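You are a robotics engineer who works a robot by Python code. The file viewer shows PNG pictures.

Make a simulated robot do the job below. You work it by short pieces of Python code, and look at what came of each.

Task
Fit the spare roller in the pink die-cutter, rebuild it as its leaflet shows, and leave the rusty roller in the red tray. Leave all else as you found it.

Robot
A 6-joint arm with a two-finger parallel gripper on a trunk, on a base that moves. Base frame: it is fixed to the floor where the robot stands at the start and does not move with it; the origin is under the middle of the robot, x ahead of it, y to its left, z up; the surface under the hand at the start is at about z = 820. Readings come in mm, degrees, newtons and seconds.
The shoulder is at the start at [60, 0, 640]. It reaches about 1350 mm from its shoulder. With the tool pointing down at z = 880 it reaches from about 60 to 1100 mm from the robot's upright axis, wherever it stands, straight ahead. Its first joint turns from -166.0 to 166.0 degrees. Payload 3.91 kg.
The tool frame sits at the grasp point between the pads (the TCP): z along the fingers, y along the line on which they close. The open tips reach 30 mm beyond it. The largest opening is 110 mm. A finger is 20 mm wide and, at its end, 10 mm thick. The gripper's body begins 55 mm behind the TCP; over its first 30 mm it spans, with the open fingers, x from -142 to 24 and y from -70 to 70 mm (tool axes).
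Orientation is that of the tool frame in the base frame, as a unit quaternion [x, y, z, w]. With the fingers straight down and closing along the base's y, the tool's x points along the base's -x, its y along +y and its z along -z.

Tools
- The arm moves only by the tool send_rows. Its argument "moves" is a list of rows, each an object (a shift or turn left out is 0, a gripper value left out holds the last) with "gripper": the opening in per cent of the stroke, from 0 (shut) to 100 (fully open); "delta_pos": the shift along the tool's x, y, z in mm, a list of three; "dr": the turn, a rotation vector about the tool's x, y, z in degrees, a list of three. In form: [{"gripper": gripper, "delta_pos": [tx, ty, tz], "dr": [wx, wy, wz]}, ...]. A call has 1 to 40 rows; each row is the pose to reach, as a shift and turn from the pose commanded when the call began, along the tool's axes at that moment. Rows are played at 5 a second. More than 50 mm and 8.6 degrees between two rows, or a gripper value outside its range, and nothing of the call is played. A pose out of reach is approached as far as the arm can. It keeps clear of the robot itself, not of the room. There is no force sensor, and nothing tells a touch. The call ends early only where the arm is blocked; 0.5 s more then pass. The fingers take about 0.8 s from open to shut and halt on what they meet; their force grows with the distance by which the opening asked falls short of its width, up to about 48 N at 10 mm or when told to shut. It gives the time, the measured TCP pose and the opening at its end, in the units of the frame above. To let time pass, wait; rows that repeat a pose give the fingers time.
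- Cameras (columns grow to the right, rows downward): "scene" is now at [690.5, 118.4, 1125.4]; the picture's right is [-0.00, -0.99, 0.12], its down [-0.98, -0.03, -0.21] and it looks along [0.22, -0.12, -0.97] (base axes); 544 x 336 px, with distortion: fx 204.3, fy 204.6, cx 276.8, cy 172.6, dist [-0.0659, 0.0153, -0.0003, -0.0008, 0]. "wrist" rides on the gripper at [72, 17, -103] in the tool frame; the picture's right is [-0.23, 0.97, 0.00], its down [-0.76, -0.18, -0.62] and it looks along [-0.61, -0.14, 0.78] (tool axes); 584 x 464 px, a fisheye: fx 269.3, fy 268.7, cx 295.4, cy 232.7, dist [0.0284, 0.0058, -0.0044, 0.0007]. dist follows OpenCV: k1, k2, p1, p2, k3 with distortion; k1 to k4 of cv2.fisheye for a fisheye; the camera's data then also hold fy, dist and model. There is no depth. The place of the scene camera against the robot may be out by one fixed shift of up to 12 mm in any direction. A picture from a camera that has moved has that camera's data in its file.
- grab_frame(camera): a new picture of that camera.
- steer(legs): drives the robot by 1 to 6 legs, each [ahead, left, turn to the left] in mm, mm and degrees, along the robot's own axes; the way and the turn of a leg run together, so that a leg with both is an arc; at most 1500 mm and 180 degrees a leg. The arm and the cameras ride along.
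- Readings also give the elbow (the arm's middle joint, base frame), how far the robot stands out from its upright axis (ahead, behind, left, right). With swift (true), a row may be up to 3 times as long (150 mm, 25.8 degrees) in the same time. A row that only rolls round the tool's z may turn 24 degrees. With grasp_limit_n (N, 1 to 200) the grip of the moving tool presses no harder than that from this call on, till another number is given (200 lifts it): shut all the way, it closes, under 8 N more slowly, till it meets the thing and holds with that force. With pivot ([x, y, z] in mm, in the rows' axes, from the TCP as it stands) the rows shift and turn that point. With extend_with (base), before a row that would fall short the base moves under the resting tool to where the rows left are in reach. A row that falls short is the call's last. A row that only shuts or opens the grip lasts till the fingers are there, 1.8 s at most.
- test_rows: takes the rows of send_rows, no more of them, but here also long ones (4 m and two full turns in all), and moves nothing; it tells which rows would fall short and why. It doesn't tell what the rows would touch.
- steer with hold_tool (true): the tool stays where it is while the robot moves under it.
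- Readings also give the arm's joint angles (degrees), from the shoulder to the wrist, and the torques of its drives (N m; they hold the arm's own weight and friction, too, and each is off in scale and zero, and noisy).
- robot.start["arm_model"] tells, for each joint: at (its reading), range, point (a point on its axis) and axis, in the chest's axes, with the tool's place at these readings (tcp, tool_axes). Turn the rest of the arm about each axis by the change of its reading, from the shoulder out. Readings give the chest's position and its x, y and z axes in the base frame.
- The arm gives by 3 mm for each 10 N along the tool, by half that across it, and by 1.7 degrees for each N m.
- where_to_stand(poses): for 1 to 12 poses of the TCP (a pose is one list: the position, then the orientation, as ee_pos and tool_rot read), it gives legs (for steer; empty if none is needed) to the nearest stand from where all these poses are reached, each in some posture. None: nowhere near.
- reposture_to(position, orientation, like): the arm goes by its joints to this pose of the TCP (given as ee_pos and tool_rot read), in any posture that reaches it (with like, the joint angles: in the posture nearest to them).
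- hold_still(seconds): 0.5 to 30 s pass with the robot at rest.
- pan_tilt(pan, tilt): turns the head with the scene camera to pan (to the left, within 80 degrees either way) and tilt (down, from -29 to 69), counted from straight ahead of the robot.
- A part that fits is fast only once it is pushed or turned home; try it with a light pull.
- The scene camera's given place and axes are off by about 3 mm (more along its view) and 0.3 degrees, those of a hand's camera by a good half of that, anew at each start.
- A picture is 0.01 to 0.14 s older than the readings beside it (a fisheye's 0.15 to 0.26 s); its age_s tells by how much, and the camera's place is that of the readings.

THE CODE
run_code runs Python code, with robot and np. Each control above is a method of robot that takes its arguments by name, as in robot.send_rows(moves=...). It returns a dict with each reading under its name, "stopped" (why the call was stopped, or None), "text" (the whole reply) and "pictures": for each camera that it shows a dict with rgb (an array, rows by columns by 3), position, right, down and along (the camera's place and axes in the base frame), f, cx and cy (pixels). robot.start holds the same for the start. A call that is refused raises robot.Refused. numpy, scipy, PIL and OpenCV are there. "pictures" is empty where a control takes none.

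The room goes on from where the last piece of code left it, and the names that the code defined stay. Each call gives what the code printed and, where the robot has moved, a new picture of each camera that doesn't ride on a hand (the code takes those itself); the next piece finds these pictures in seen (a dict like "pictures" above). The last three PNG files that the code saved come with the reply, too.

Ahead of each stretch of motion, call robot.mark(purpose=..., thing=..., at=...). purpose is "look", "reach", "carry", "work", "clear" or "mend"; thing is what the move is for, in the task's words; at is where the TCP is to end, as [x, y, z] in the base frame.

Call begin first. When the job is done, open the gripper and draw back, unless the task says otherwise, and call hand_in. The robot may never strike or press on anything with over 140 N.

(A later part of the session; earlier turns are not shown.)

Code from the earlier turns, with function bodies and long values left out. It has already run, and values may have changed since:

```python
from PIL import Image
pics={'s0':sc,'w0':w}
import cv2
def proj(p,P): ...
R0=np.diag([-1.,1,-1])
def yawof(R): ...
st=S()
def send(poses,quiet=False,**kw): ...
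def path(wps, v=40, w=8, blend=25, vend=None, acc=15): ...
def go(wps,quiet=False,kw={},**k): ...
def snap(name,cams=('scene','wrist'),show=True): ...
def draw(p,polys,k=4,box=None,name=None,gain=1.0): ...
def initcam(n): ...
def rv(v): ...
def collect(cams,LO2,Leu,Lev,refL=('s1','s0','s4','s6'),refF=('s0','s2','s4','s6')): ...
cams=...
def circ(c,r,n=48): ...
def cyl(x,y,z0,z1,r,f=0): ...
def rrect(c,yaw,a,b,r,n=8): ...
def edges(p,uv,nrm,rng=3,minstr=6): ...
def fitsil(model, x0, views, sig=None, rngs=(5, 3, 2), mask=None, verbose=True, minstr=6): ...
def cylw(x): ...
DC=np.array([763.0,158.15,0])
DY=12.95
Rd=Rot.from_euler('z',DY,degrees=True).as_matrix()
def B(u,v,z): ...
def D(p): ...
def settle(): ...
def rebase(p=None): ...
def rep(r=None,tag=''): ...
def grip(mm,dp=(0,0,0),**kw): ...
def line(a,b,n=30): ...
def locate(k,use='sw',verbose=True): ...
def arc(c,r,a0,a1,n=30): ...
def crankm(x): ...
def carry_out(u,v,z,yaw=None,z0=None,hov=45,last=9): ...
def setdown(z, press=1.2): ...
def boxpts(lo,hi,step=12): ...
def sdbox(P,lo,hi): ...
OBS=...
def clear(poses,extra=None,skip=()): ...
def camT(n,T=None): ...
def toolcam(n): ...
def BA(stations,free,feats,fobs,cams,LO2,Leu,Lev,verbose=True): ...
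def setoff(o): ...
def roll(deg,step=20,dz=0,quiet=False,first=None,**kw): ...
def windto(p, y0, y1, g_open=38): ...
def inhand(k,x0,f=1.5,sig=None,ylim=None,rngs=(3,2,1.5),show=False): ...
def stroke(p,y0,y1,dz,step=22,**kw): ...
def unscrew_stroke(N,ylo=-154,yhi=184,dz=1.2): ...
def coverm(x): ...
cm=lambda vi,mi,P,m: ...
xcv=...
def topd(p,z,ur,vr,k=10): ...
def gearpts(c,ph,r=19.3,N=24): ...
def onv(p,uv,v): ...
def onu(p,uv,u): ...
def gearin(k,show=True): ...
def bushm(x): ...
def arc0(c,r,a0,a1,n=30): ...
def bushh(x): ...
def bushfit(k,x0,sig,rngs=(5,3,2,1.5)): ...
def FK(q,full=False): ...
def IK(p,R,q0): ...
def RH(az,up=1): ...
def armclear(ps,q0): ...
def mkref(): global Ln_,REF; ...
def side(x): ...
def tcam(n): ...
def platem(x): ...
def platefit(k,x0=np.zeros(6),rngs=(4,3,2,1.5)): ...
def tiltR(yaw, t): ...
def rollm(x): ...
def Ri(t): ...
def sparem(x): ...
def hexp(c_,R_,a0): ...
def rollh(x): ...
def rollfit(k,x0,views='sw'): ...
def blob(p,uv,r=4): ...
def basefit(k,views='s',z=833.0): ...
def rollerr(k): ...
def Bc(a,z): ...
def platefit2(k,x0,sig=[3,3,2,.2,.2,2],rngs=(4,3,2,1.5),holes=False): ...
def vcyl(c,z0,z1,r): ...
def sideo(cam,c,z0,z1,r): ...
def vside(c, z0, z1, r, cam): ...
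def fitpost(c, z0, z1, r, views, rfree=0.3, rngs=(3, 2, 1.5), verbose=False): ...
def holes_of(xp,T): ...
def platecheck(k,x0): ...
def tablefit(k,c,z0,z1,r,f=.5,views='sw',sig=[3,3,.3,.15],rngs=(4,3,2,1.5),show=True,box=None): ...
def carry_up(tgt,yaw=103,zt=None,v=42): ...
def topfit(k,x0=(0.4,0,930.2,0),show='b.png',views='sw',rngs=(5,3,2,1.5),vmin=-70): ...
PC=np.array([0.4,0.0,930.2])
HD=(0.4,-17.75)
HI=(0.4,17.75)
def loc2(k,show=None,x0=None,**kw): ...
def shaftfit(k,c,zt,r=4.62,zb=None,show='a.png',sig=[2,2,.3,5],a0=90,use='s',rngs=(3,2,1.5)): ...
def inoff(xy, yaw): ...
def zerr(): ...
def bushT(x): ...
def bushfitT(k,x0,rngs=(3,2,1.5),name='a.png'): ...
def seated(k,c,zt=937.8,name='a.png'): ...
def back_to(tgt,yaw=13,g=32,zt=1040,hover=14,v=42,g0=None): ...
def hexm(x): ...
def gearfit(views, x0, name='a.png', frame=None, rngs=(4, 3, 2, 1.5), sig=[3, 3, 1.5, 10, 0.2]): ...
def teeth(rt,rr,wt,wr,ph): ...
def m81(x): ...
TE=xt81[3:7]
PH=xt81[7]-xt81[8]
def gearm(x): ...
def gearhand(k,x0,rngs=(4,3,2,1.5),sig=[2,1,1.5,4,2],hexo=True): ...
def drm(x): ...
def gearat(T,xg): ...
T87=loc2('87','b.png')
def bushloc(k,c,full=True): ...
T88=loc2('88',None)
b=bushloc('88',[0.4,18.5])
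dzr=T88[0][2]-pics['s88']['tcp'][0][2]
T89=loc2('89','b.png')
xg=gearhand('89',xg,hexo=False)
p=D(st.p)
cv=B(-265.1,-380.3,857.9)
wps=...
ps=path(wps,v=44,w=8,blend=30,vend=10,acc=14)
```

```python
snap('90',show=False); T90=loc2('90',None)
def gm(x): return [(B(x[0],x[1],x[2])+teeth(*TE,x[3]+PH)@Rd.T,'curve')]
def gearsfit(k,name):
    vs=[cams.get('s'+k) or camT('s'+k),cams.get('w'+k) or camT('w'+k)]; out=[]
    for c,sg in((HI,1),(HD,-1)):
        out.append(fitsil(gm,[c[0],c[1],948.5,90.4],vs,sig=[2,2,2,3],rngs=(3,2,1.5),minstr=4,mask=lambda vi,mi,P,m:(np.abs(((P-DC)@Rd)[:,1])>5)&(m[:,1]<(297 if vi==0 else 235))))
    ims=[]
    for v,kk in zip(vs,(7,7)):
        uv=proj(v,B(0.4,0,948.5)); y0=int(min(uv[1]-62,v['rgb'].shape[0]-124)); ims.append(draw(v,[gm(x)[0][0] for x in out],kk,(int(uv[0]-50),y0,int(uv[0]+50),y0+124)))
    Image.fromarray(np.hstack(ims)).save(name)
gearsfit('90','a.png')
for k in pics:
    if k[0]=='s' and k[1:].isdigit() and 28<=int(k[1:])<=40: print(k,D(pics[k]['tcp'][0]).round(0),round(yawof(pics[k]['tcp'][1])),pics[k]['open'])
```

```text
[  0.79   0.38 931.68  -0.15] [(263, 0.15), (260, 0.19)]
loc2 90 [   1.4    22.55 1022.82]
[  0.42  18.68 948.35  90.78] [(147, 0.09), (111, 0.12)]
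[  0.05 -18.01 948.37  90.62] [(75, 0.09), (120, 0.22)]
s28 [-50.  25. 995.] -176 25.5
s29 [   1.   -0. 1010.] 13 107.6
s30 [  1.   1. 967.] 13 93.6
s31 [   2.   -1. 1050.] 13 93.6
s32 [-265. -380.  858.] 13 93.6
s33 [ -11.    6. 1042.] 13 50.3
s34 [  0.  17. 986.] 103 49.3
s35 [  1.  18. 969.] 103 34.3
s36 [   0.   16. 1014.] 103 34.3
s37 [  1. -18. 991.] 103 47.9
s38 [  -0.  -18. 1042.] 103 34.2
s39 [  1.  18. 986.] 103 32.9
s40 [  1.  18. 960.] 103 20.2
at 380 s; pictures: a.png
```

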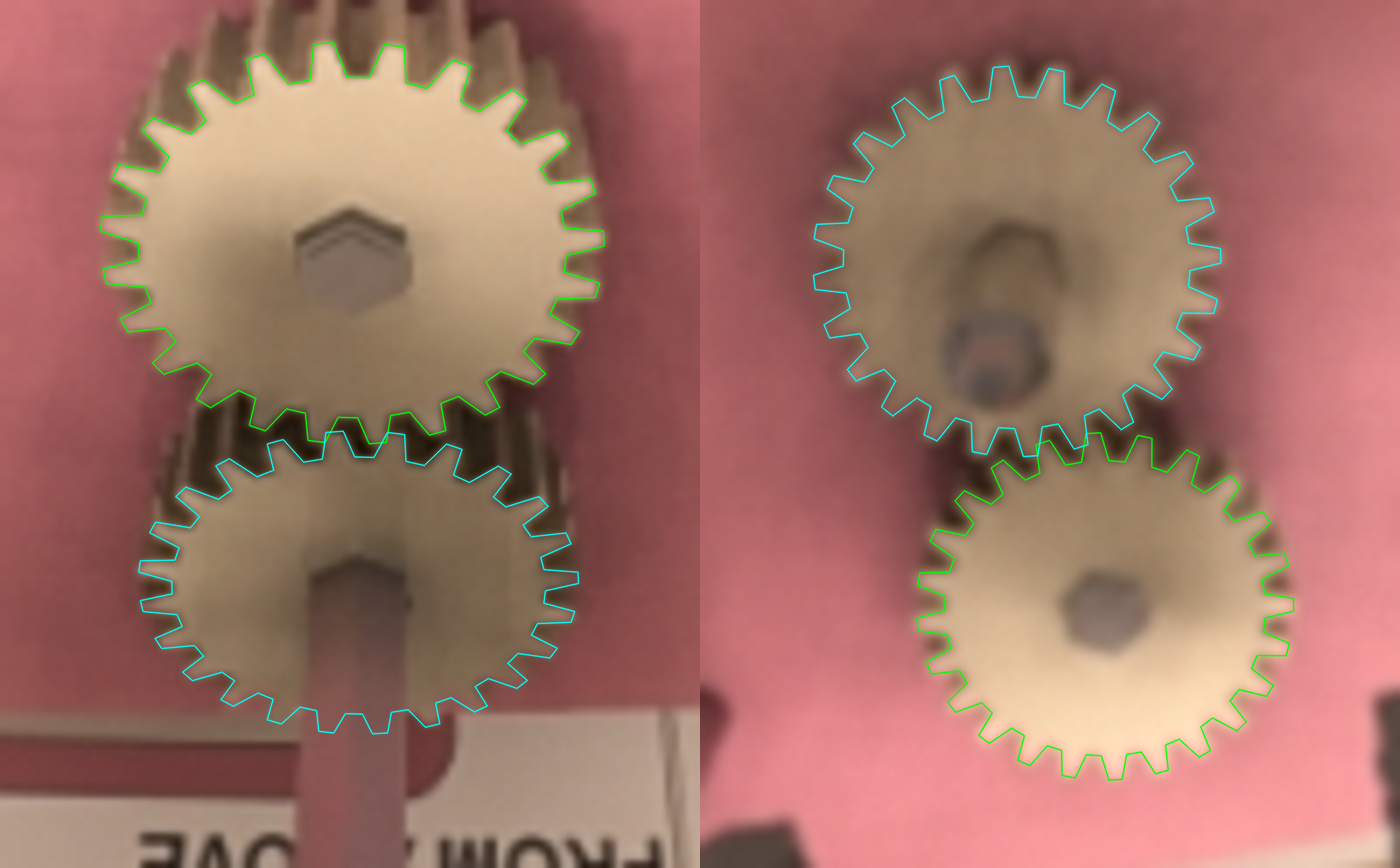

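```python
T34=loc2('34',None); gearsfit('34','b.png')
ims=[]
for k in('34','90'):
    for c in 'sw':
        v=cams[c+k]; uv=proj(v,B(0.4,18,949)); r=28 if (c=='s' and k=='34') else 18
        im=draw(v,[],400/(2*r),(int(uv[0]-r),int(uv[1]-r),int(uv[0]+r),int(uv[1]+r)),gain=1.2); ims.append(cv2.resize(im,(400,400)))
Image.fromarray(np.hstack(ims)).save('a.png')
x=fitsil(hexm,[0.4,18,949,90,4.62],[cams['s34'],cams['w34']],sig=[2,2,2,5,.05],rngs=(2.5,2,1.5),minstr=3)
x=fitsil(hexm,[0.4,18.6,949,90,4.62],[cams['s90'],cams['w90']],sig=[2,2,2,5,.05],rngs=(2.5,2,1.5),minstr=3)
for k in('39','41','42','43'):
    if 's'+k in pics: print(k,D(pics['s'+k]['tcp'][0]).round(0))
T39=loc2('39',None)
x=fitsil(hexm,[0.4,18,949,90,4.62],[cams['s39'],cams['w39']],sig=[2,2,2,5,.05],rngs=(2.5,2,1.5),minstr=3)
```

```text
[  1.34  -0.57 930.21   0.29] [(303, 0.15), (301, 0.15)]
loc2 34 [ -0.82  18.04 985.99]
[ -0.54  17.66 948.14  90.25] [(141, 0.15), (103, 0.23)]
[ -0.45 -17.73 948.69  89.6 ] [0, (144, 0.15)]
[ -0.34  17.8  948.03  90.43   4.65] [(22, 0.3), (22, 0.41)]
[  0.41  18.27 949.18  91.92   4.65] [(15, 0.26), (19, 0.31)]
39 [  1.  18. 986.]
41 [  -0.   18. 1011.]
42 [-305.  -80.  858.]
43 [  -1.  -19. 1047.]
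[ -0.01   0.47 930.17   0.15] [(250, 0.21), (310, 0.32)]
loc2 39 [  1.85  17.41 986.13]
[  1.54  17.91 948.96  88.34   4.64] [(26, 0.32), (18, 0.49)]
at 380 s; pictures: b.png, a.png
```

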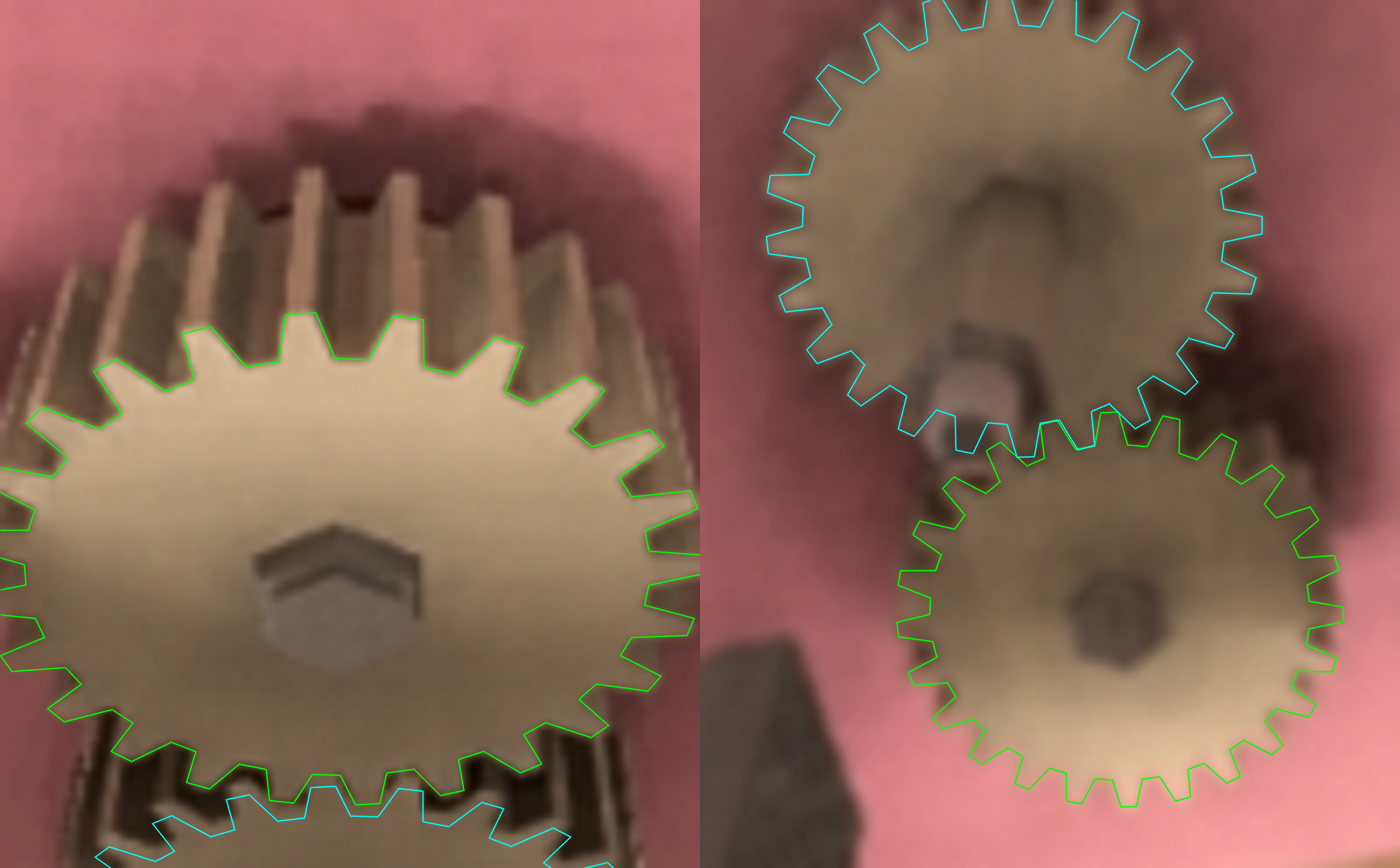

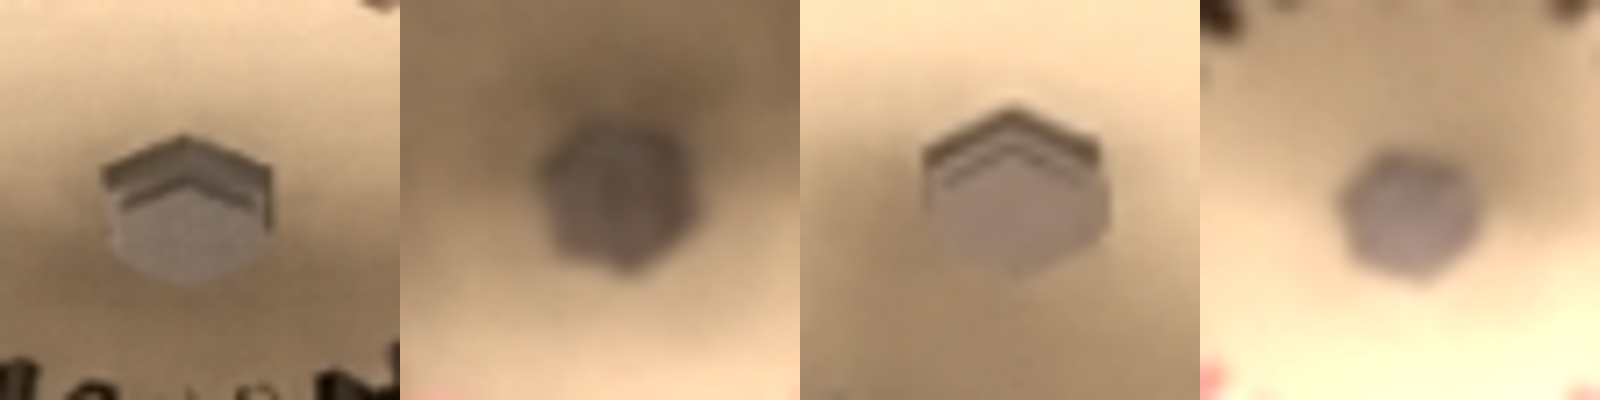

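```python
wps=[(B(-170,-5,1035),58,62),(B(-268,-100,1010),13,100),(B(-268,-370,960),13,110),(cv+[0,0,70],13,110),(cv+[0,0,28],13,110)]
ps=path(wps,v=44,w=8,blend=30,vend=10,acc=14)
robot.mark(purpose='reach',thing='cover',at=list(cv))
send(ps); settle(); rep(); snap('91')
print(xcv)
def coverfit(k,x0,sig=None,rngs=(4,3,2,1.5),name='a.png'):
    tv=[toolcam('s'+k),toolcam('w'+k)]
    def mk(vi,mi,P,m):
        if vi==0: return (m[:,1]<330)&(m[:,0]>3)&(m[:,0]<540)&(P[:,0]>20)
        return (m[:,1]<235)&(P[:,0]<-14)&(mi!=3)|((mi==4)&(m[:,1]<235))
    x=fitsil(coverm,x0,tv,sig=sig or [3,3,3,2,.5,.5]+[.05]*5,rngs=rngs,mask=mk,minstr=3)
    pol=[m[0] for m in coverm(x)]
    a=draw(tv[0],pol,2.6,(0,0,544,336)); b=draw(tv[1],pol,2.6,(20,0,564,280)); Image.fromarray(np.vstack([a,b])).save(name)
    return x
x0=np.array(xcv,float); x0[2]-=28
xc=coverfit('91',x0,rngs=(8,5,3,2))
```

```text
t 385.5 uvz [-263.9 -379.3  886.9] err [1.2 1.  1. ] pure [-2.3  1.   2. ] yaw 12.9 rerr [ 0.14 -0.21 -0.14] open 110.1 q [27.1, 1.5, 0.0, 107.8, 0.1, 70.5, -40.0] tq [-1.9, -24.84, -0.63, -20.74, -0.18, -0.03, -0.01] 
 t 386.0 uvz [-263.9 -379.4  887. ] err [1.2 0.9 1.1] pure [-2.3  0.9  2.1] yaw 12.9 rerr [ 0.14 -0.21 -0.14] open 110.1 q [27.1, 1.5, 0.0, 107.8, 0.2, 70.5, -40.1] tq [-1.9, -24.56, 0.08, -20.61, 0.01, -0.08, 0.02] 
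[  0.76417997   0.35083547 -11.95940516   0.4875564   -0.45414289   0.17345176  26.90957429  49.61694853  26.24459764 -17.9459359   18.33970529]
[ -0.42   0.36 -40.25   0.3   -0.47   0.38  26.9   49.61  26.24 -17.94  18.33] [(297, 0.1), (16, 0.4), 0, (92, 0.24), 0, (172, 0.25), 0, (18, 0.39), 0, (27, 0.21)]
at 386 s; pictures: scene, s.png, w.png, a.png
```

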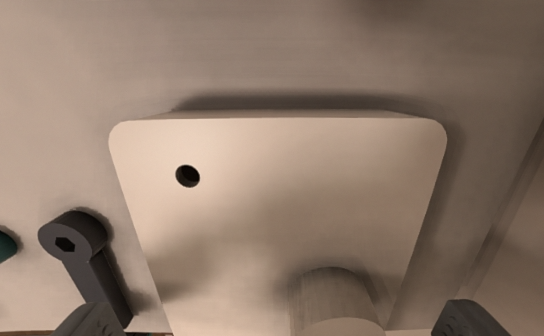

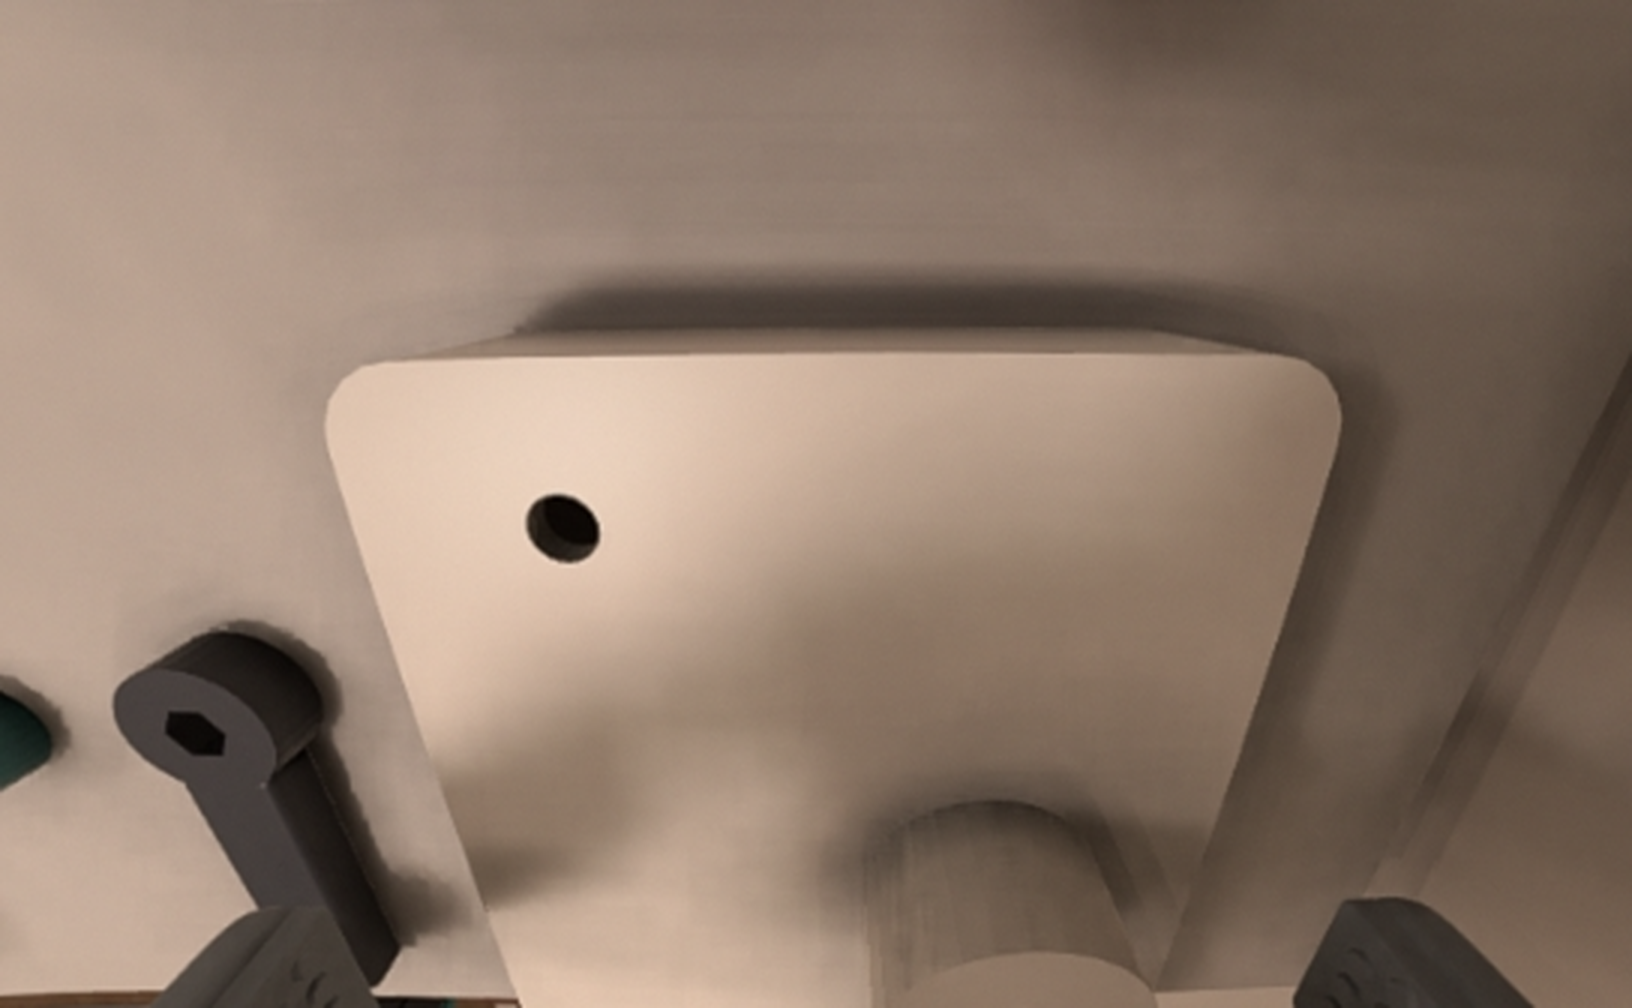

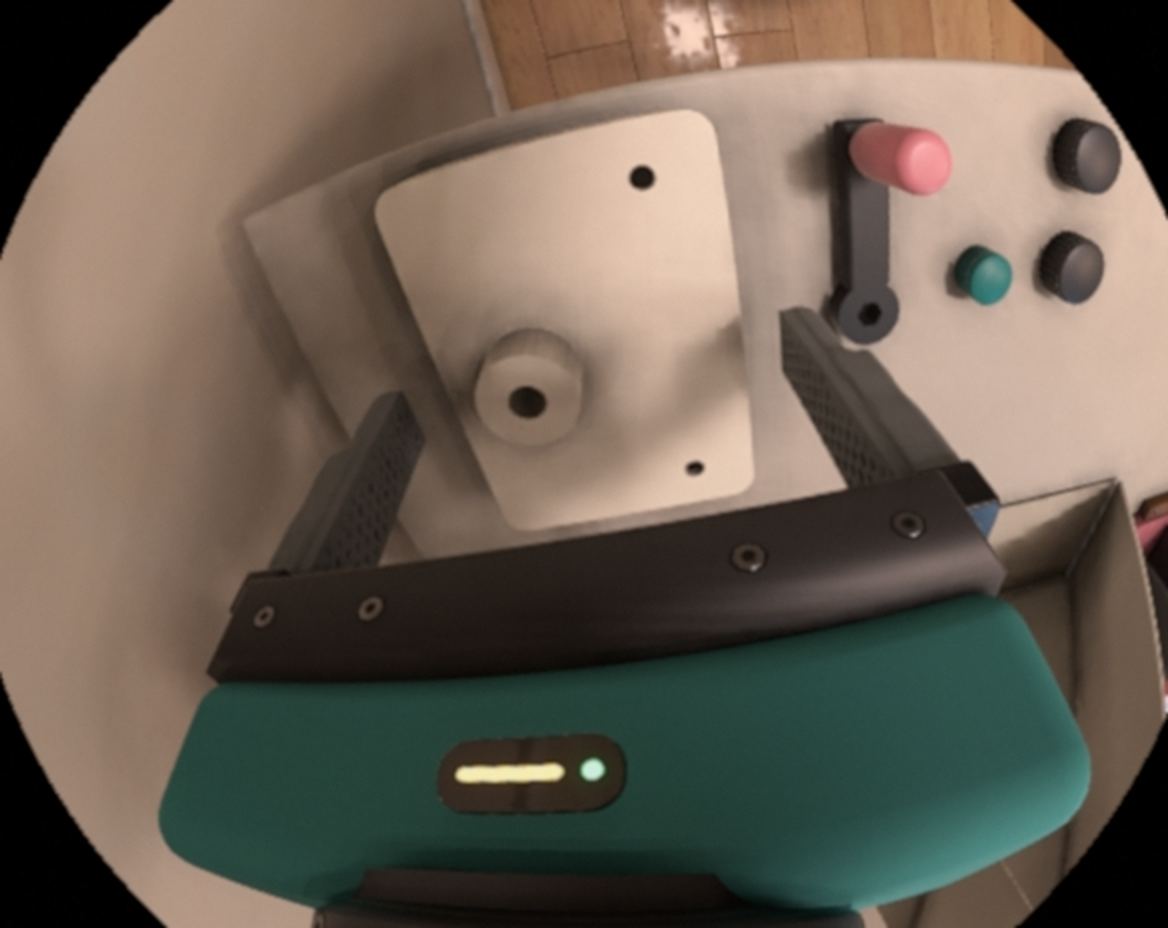

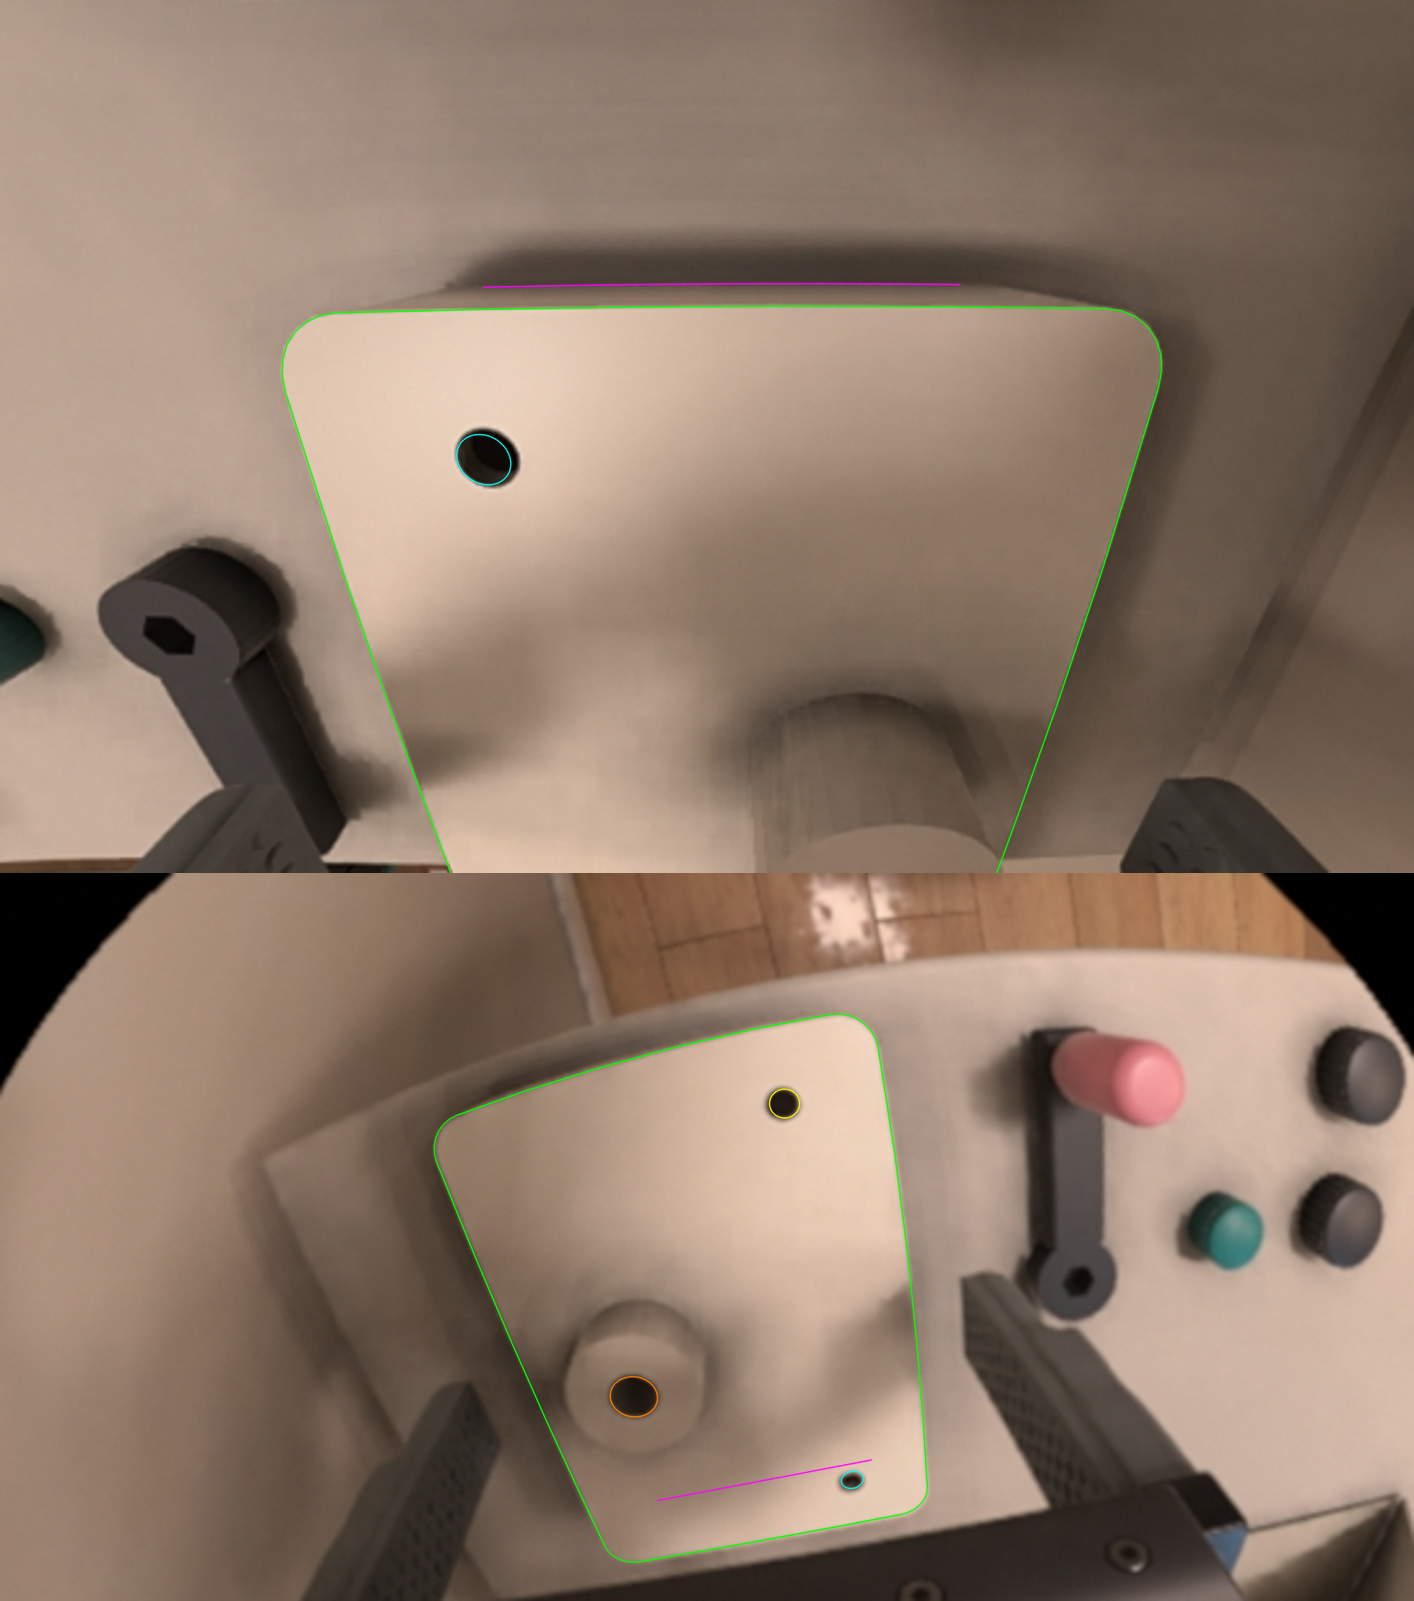

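```python
rebase()
p=st.p+Rd@np.array([-0.9,0.2,0])
go([(p+[0,0,-28.3],None,None)],v=12,acc=8)
send([(st.p,st.R,0)],grasp_limit_n=38)
OBS.pop('cover')
hc=boxpts((-66,-47,12),(66,47,38.5),12)
setoff((-2.3,0.4,1.3))
p=D(st.p)
wps=[(B(p[0],p[1],935),None,None),(B(-268,-100,1030),13,None),(B(-150,-5,1058),13,None),(B(0.3,0,1058),13,None),(B(0.3,0,1012),13,None)]
ps=path(wps,v=42,w=8,blend=22,vend=8,acc=10)
print(len(ps),clear(ps[3:-4],extra=hc),armclear(ps,st.r['joint angles']))
print([D(q[0]).round(0) for q in ps[-7:]])
robot.mark(purpose='carry',thing='cover',at=list(B(0.4,0,968)))
send(ps); settle(); rep(); snap('92')
xc=coverfit('92',xcv)
```

```text
t 387.3 uvz [-263.3 -379.8  857.8] err [ 1.5 -0.6 -0.9] pure [-0.8  0.3  1.2] yaw 12.9 rerr [ 0.14 -0.21 -0.14] open 110.1 q [27.2, 2.2, 0.0, 110.2, 0.2, 67.5, -40.1] tq [-1.21, -26.12, -0.37, -19.89, 0.02, -0.1, 0.03] 
 t 388.2 uvz [-263.4 -379.9  857.8] err [ 1.4 -0.7 -0.9] pure [-0.9  0.2  1.2] yaw 12.9 rerr [ 0.13 -0.1  -0.14] open 93.4 q [27.2, 2.3, 0.0, 110.1, 0.2, 67.6, -40.2] tq [-1.53, -24.58, -0.65, -19.61, -0.25, 0.13, 0.04] 
21 [(('head', 'leaf'), 22), (('held', 'shaft'), 26), (('fing', 'shaft'), 39), (('held', 'crank'), 44), (('held', 'rodN'), 55), (('held', 'rodF'), 57)] ({'wall': 53}, array([-13., -12.,   0.,  78.,  -0.,  68., -40.]), array([ 27.,  12.,   0., 109.,   0.,  90.,  -0.]))
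[array([-115.,   -4., 1058.]), array([ -73.,   -2., 1058.]), array([ -34.,   -1., 1058.]), array([  -6.,   -0., 1053.]), array([   0.,    0., 1036.]), array([   0.,    0., 1020.]), array([   0.,    0., 1012.])]
 t 393.6 uvz [   2.1    1.7 1012.5] err [1.8 1.7 0.5] pure [-0.5  2.1  1.8] yaw 12.9 rerr [ 0.2   0.25 -0.14] open 93.4 q [-12.7, 12.1, 0.0, 81.5, 0.2, 86.2, -0.2] tq [-0.87, -36.5, -0.72, -22.24, 0.02, 0.01, -0.02] 
 t 394.1 uvz [   2.1    1.8 1012.5] err [1.8 1.8 0.5] pure [-0.5  2.2  1.8] yaw 12.9 rerr [ 0.2   0.25 -0.14] open 93.4 q [-12.7, 12.1, 0.0, 81.6, 0.2, 86.2, -0.2] tq [-1.75, -37.03, -1.0, -21.64, -0.08, -0.09, 0.03] 
[  1.42   0.47 -11.82   0.23  -0.6    0.18  26.91  49.6   26.23 -17.95  18.33] [(342, 0.12), (30, 0.42), 0, (140, 0.11), 0, (189, 0.42), 0, (13, 0.29), 0, (15, 0.24)]
at 394 s; pictures: scene, s.png, w.png, a.png
```

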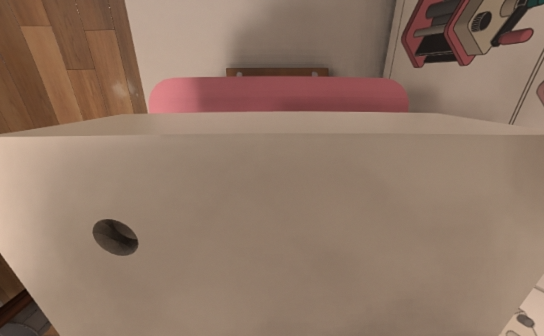

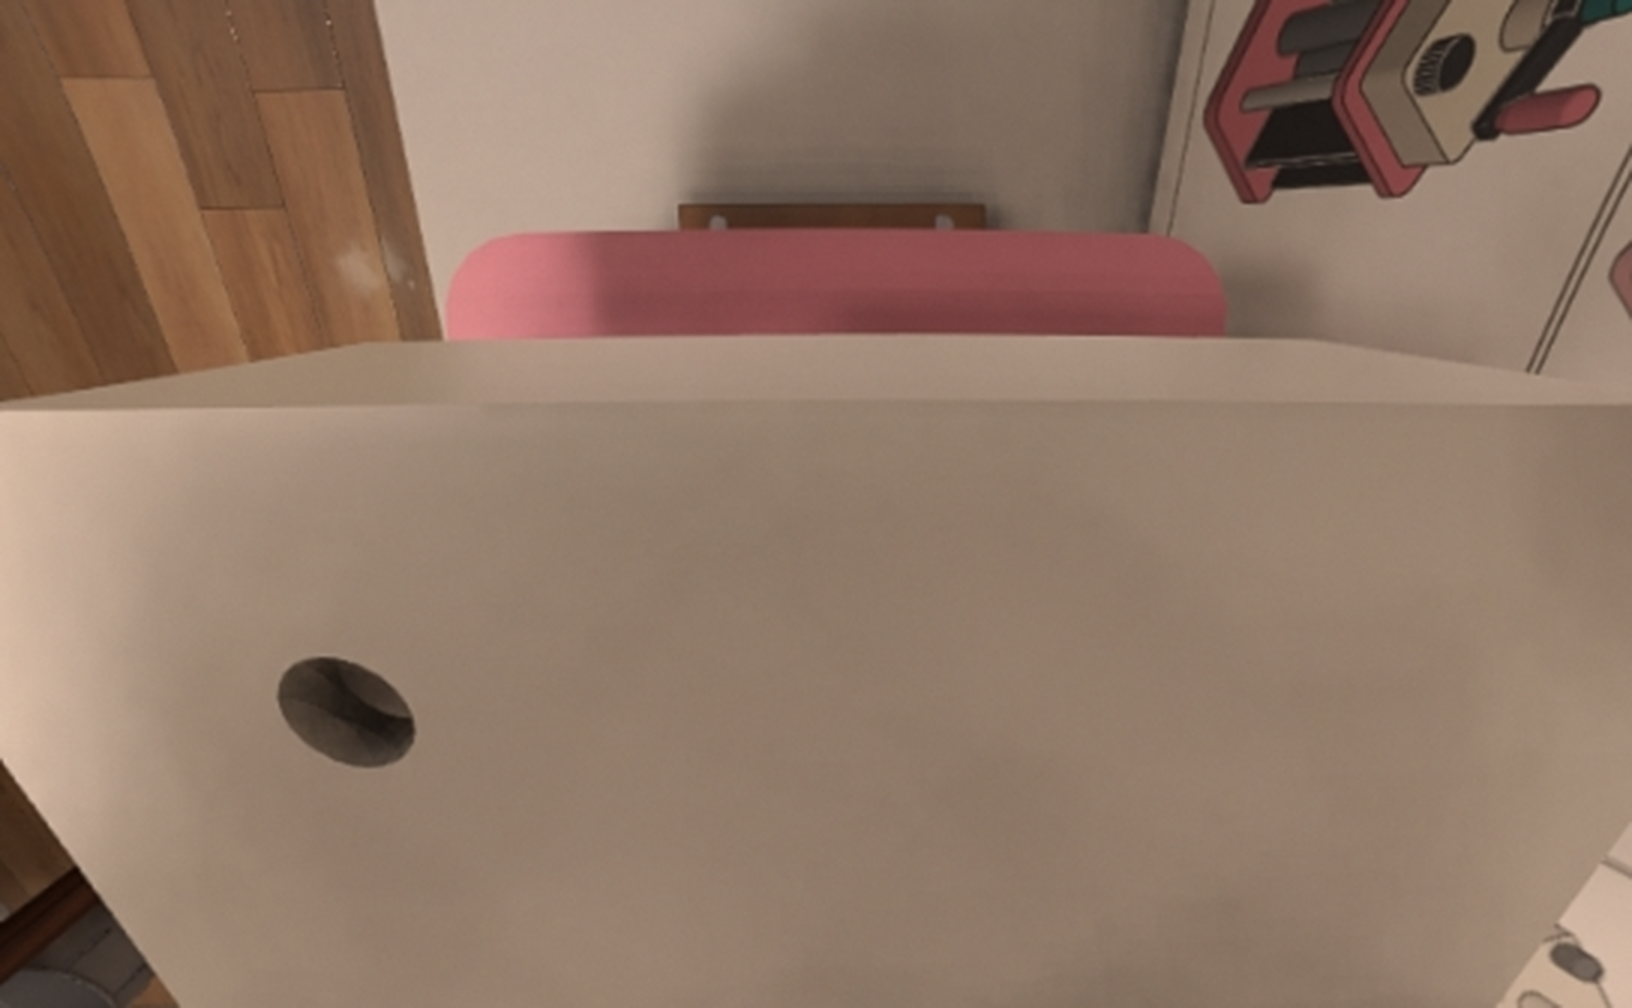

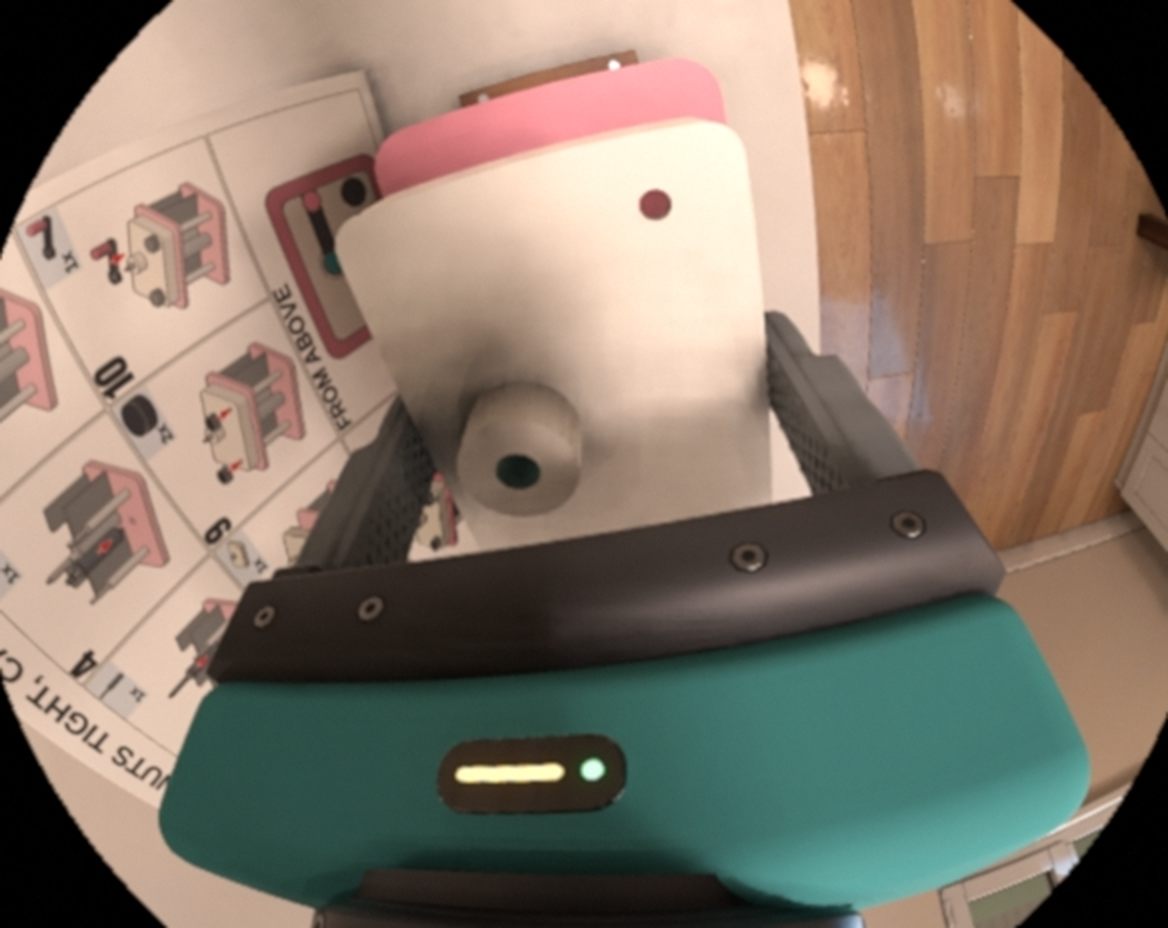

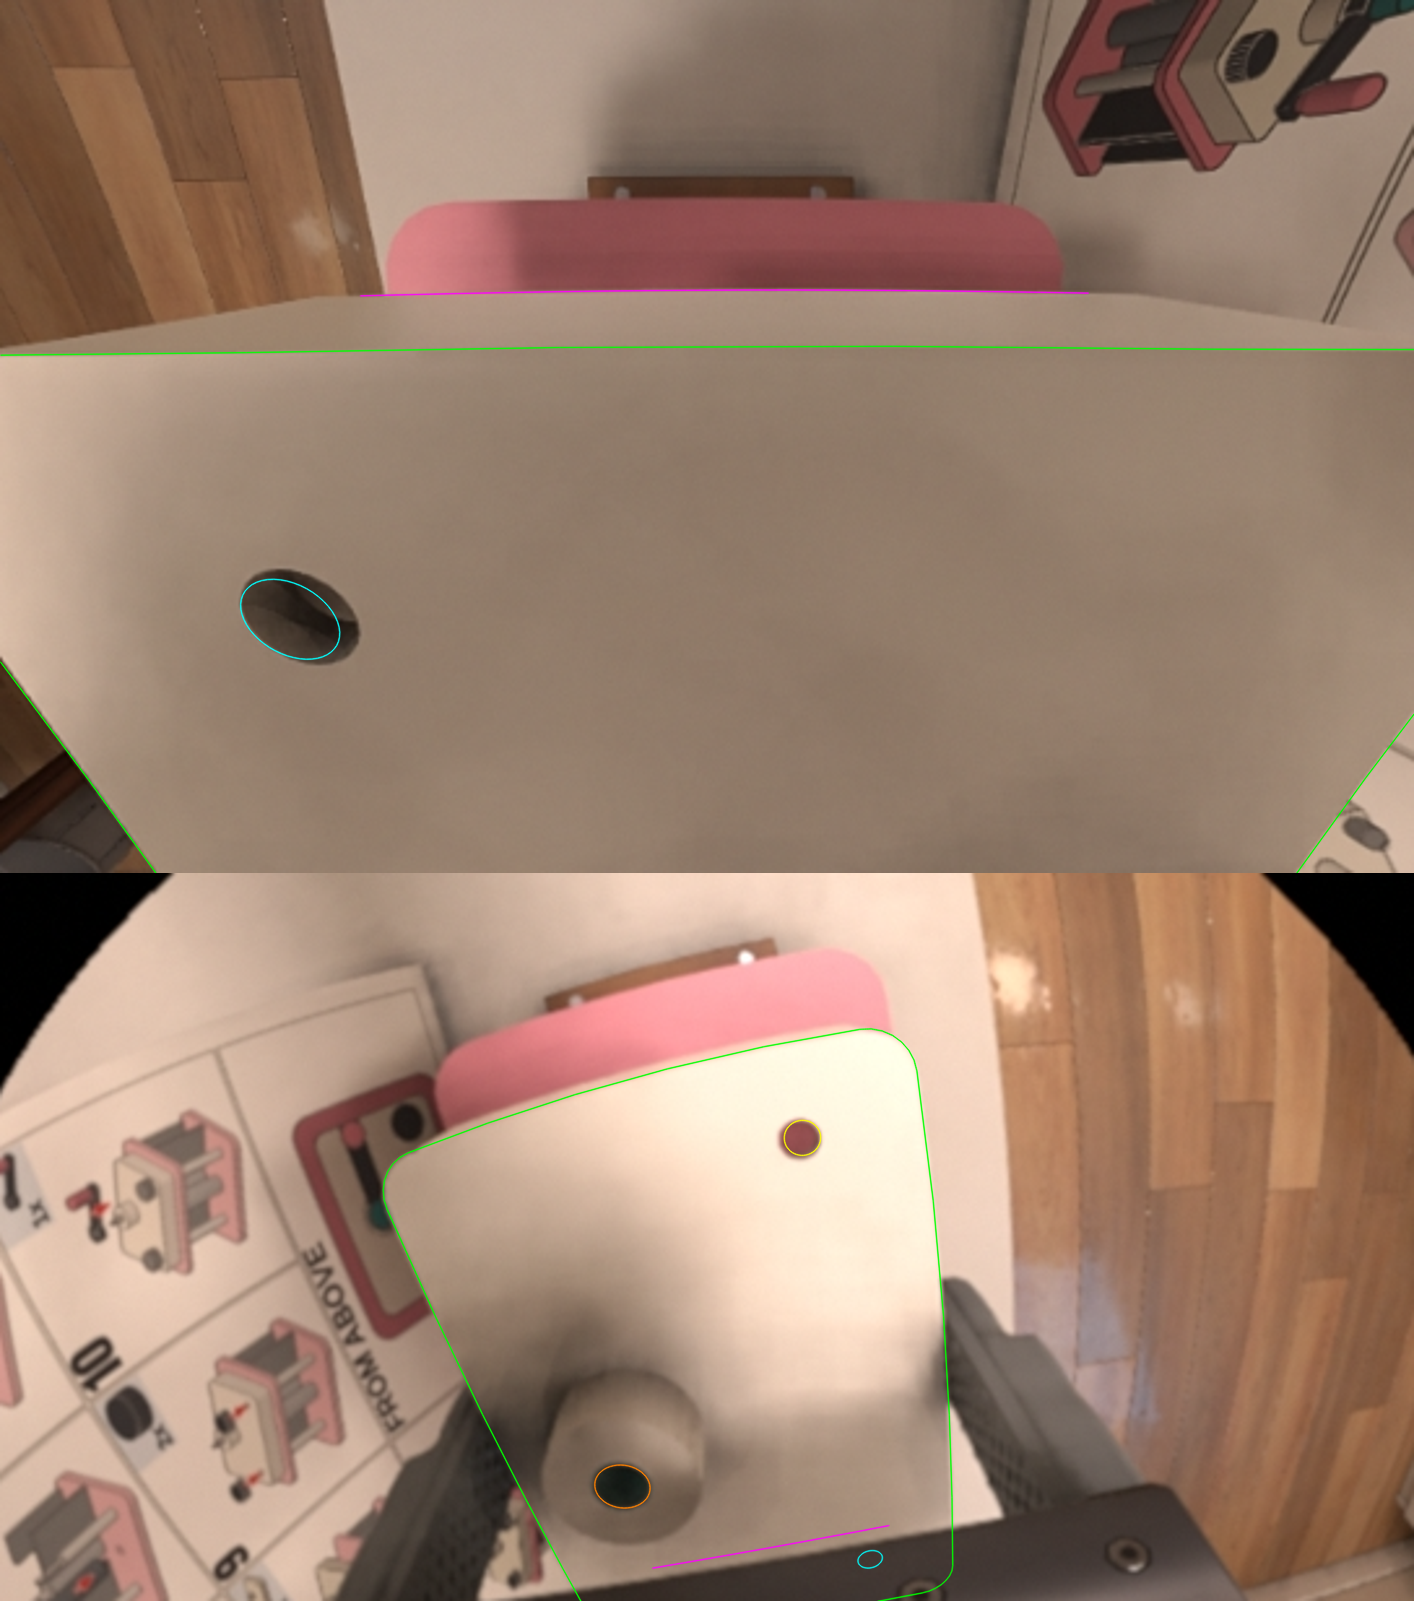

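```python
def topfit13(k,xc=None,x0=(0.4,0.8,930,0),name='b.png',rngs=(5,3,2,1.5),tilt=False):
    vs=[camT('s'+k),camT('w'+k)]; tv=[toolcam('s'+k),toolcam('w'+k)]; ms=[]
    for t_ in tv:
        M=np.zeros(t_['rgb'].shape[:2],np.uint8)
        if xc is not None:
            o=coverm(xc)[0][0]; uv=proj(t_,np.vstack([o,o-[0,0,26.9]])); uv=uv[np.isfinite(uv).all(1)]
            cv2.fillConvexPoly(M,cv2.convexHull(np.clip(uv,-2000,2000).astype(np.int32)),1); M=cv2.dilate(M,np.ones((7,7),np.uint8))
        ms.append(M)
    mdl=lambda x:[(rrect(B(x[0],x[1],x[2]),DY+x[3],159.3,119.7,14.2),'curve')]
    def mk(vi,mi,P,m):
        H,W=ms[vi].shape; ix=np.clip(m.astype(int),0,[W-1,H-1]); Q=(P-DC)@Rd
        ok=(ms[vi][ix[:,1],ix[:,0]]==0)
        return ok&((m[:,1]<275) if vi==0 else (m[:,1]<150))
    x=fitsil(mdl,x0,vs,sig=[3,3,2,.5],rngs=rngs,mask=mk,minstr=3)
    if name:
        pol=[mdl(x)[0][0]]; Image.fromarray(np.vstack([draw(vs[0],pol,2.6,(0,0,544,200)),draw(vs[1],pol,2.6,(20,0,564,200))])).save(name)
    t,R=pics['s'+k]['tcp']; t2=t-Rd@(x[:3]-PC)
    for c in 'sw': cams[c+k]=camT(c+k,(t2,R))
    print('TCP in plate frame',D(t2).round(2))
    return (t2,R),x
def coverat(T,xc,xp):
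    c=T[0]+T[1]@R0.T@np.array(xc[:3]); return D(c).round(2),round(yawof(T[1])-DY+xc[3]-xp[3],2)
xc30=coverfit('30',xcv,name='c.png'); T30,xp30=topfit13('30',xc30,name='c.png'); print(coverat(T30,xc30,xp30))
T92,xp92=topfit13('92',xc); print(coverat(T92,xc,xp92))
locate('92')
```

```text
[  0.8    0.49 -11.77   0.53  -0.53   0.27  26.91  49.63  26.22 -17.94  18.33] [(335, 0.1), (29, 0.49), 0, (135, 0.12), 0, (188, 0.41), 0, (14, 0.45), 0, (11, 0.5)]
[  1.89   0.24 929.03   0.26] [(292, 0.2), (180, 0.46)]
TCP in plate frame [ -0.35   0.27 968.17]
(array([  0.45,   0.76, 956.4 ]), np.float64(0.06))
[ -0.31   1.83 929.19  -0.13] [(149, 0.14), (109, 0.16)]
TCP in plate frame [   2.78    0.   1013.51]
(array([   4.16,    0.53, 1001.69]), np.float64(0.27))
locate 92 [   2.41    0.27 1013.18] d [ 0.35 -1.57  0.68] [-0.05 -0.13  0.04] {'s': (27, 0.16), 'w': (161, 0.16)}
at 394 s; pictures: c.png, b.png
```

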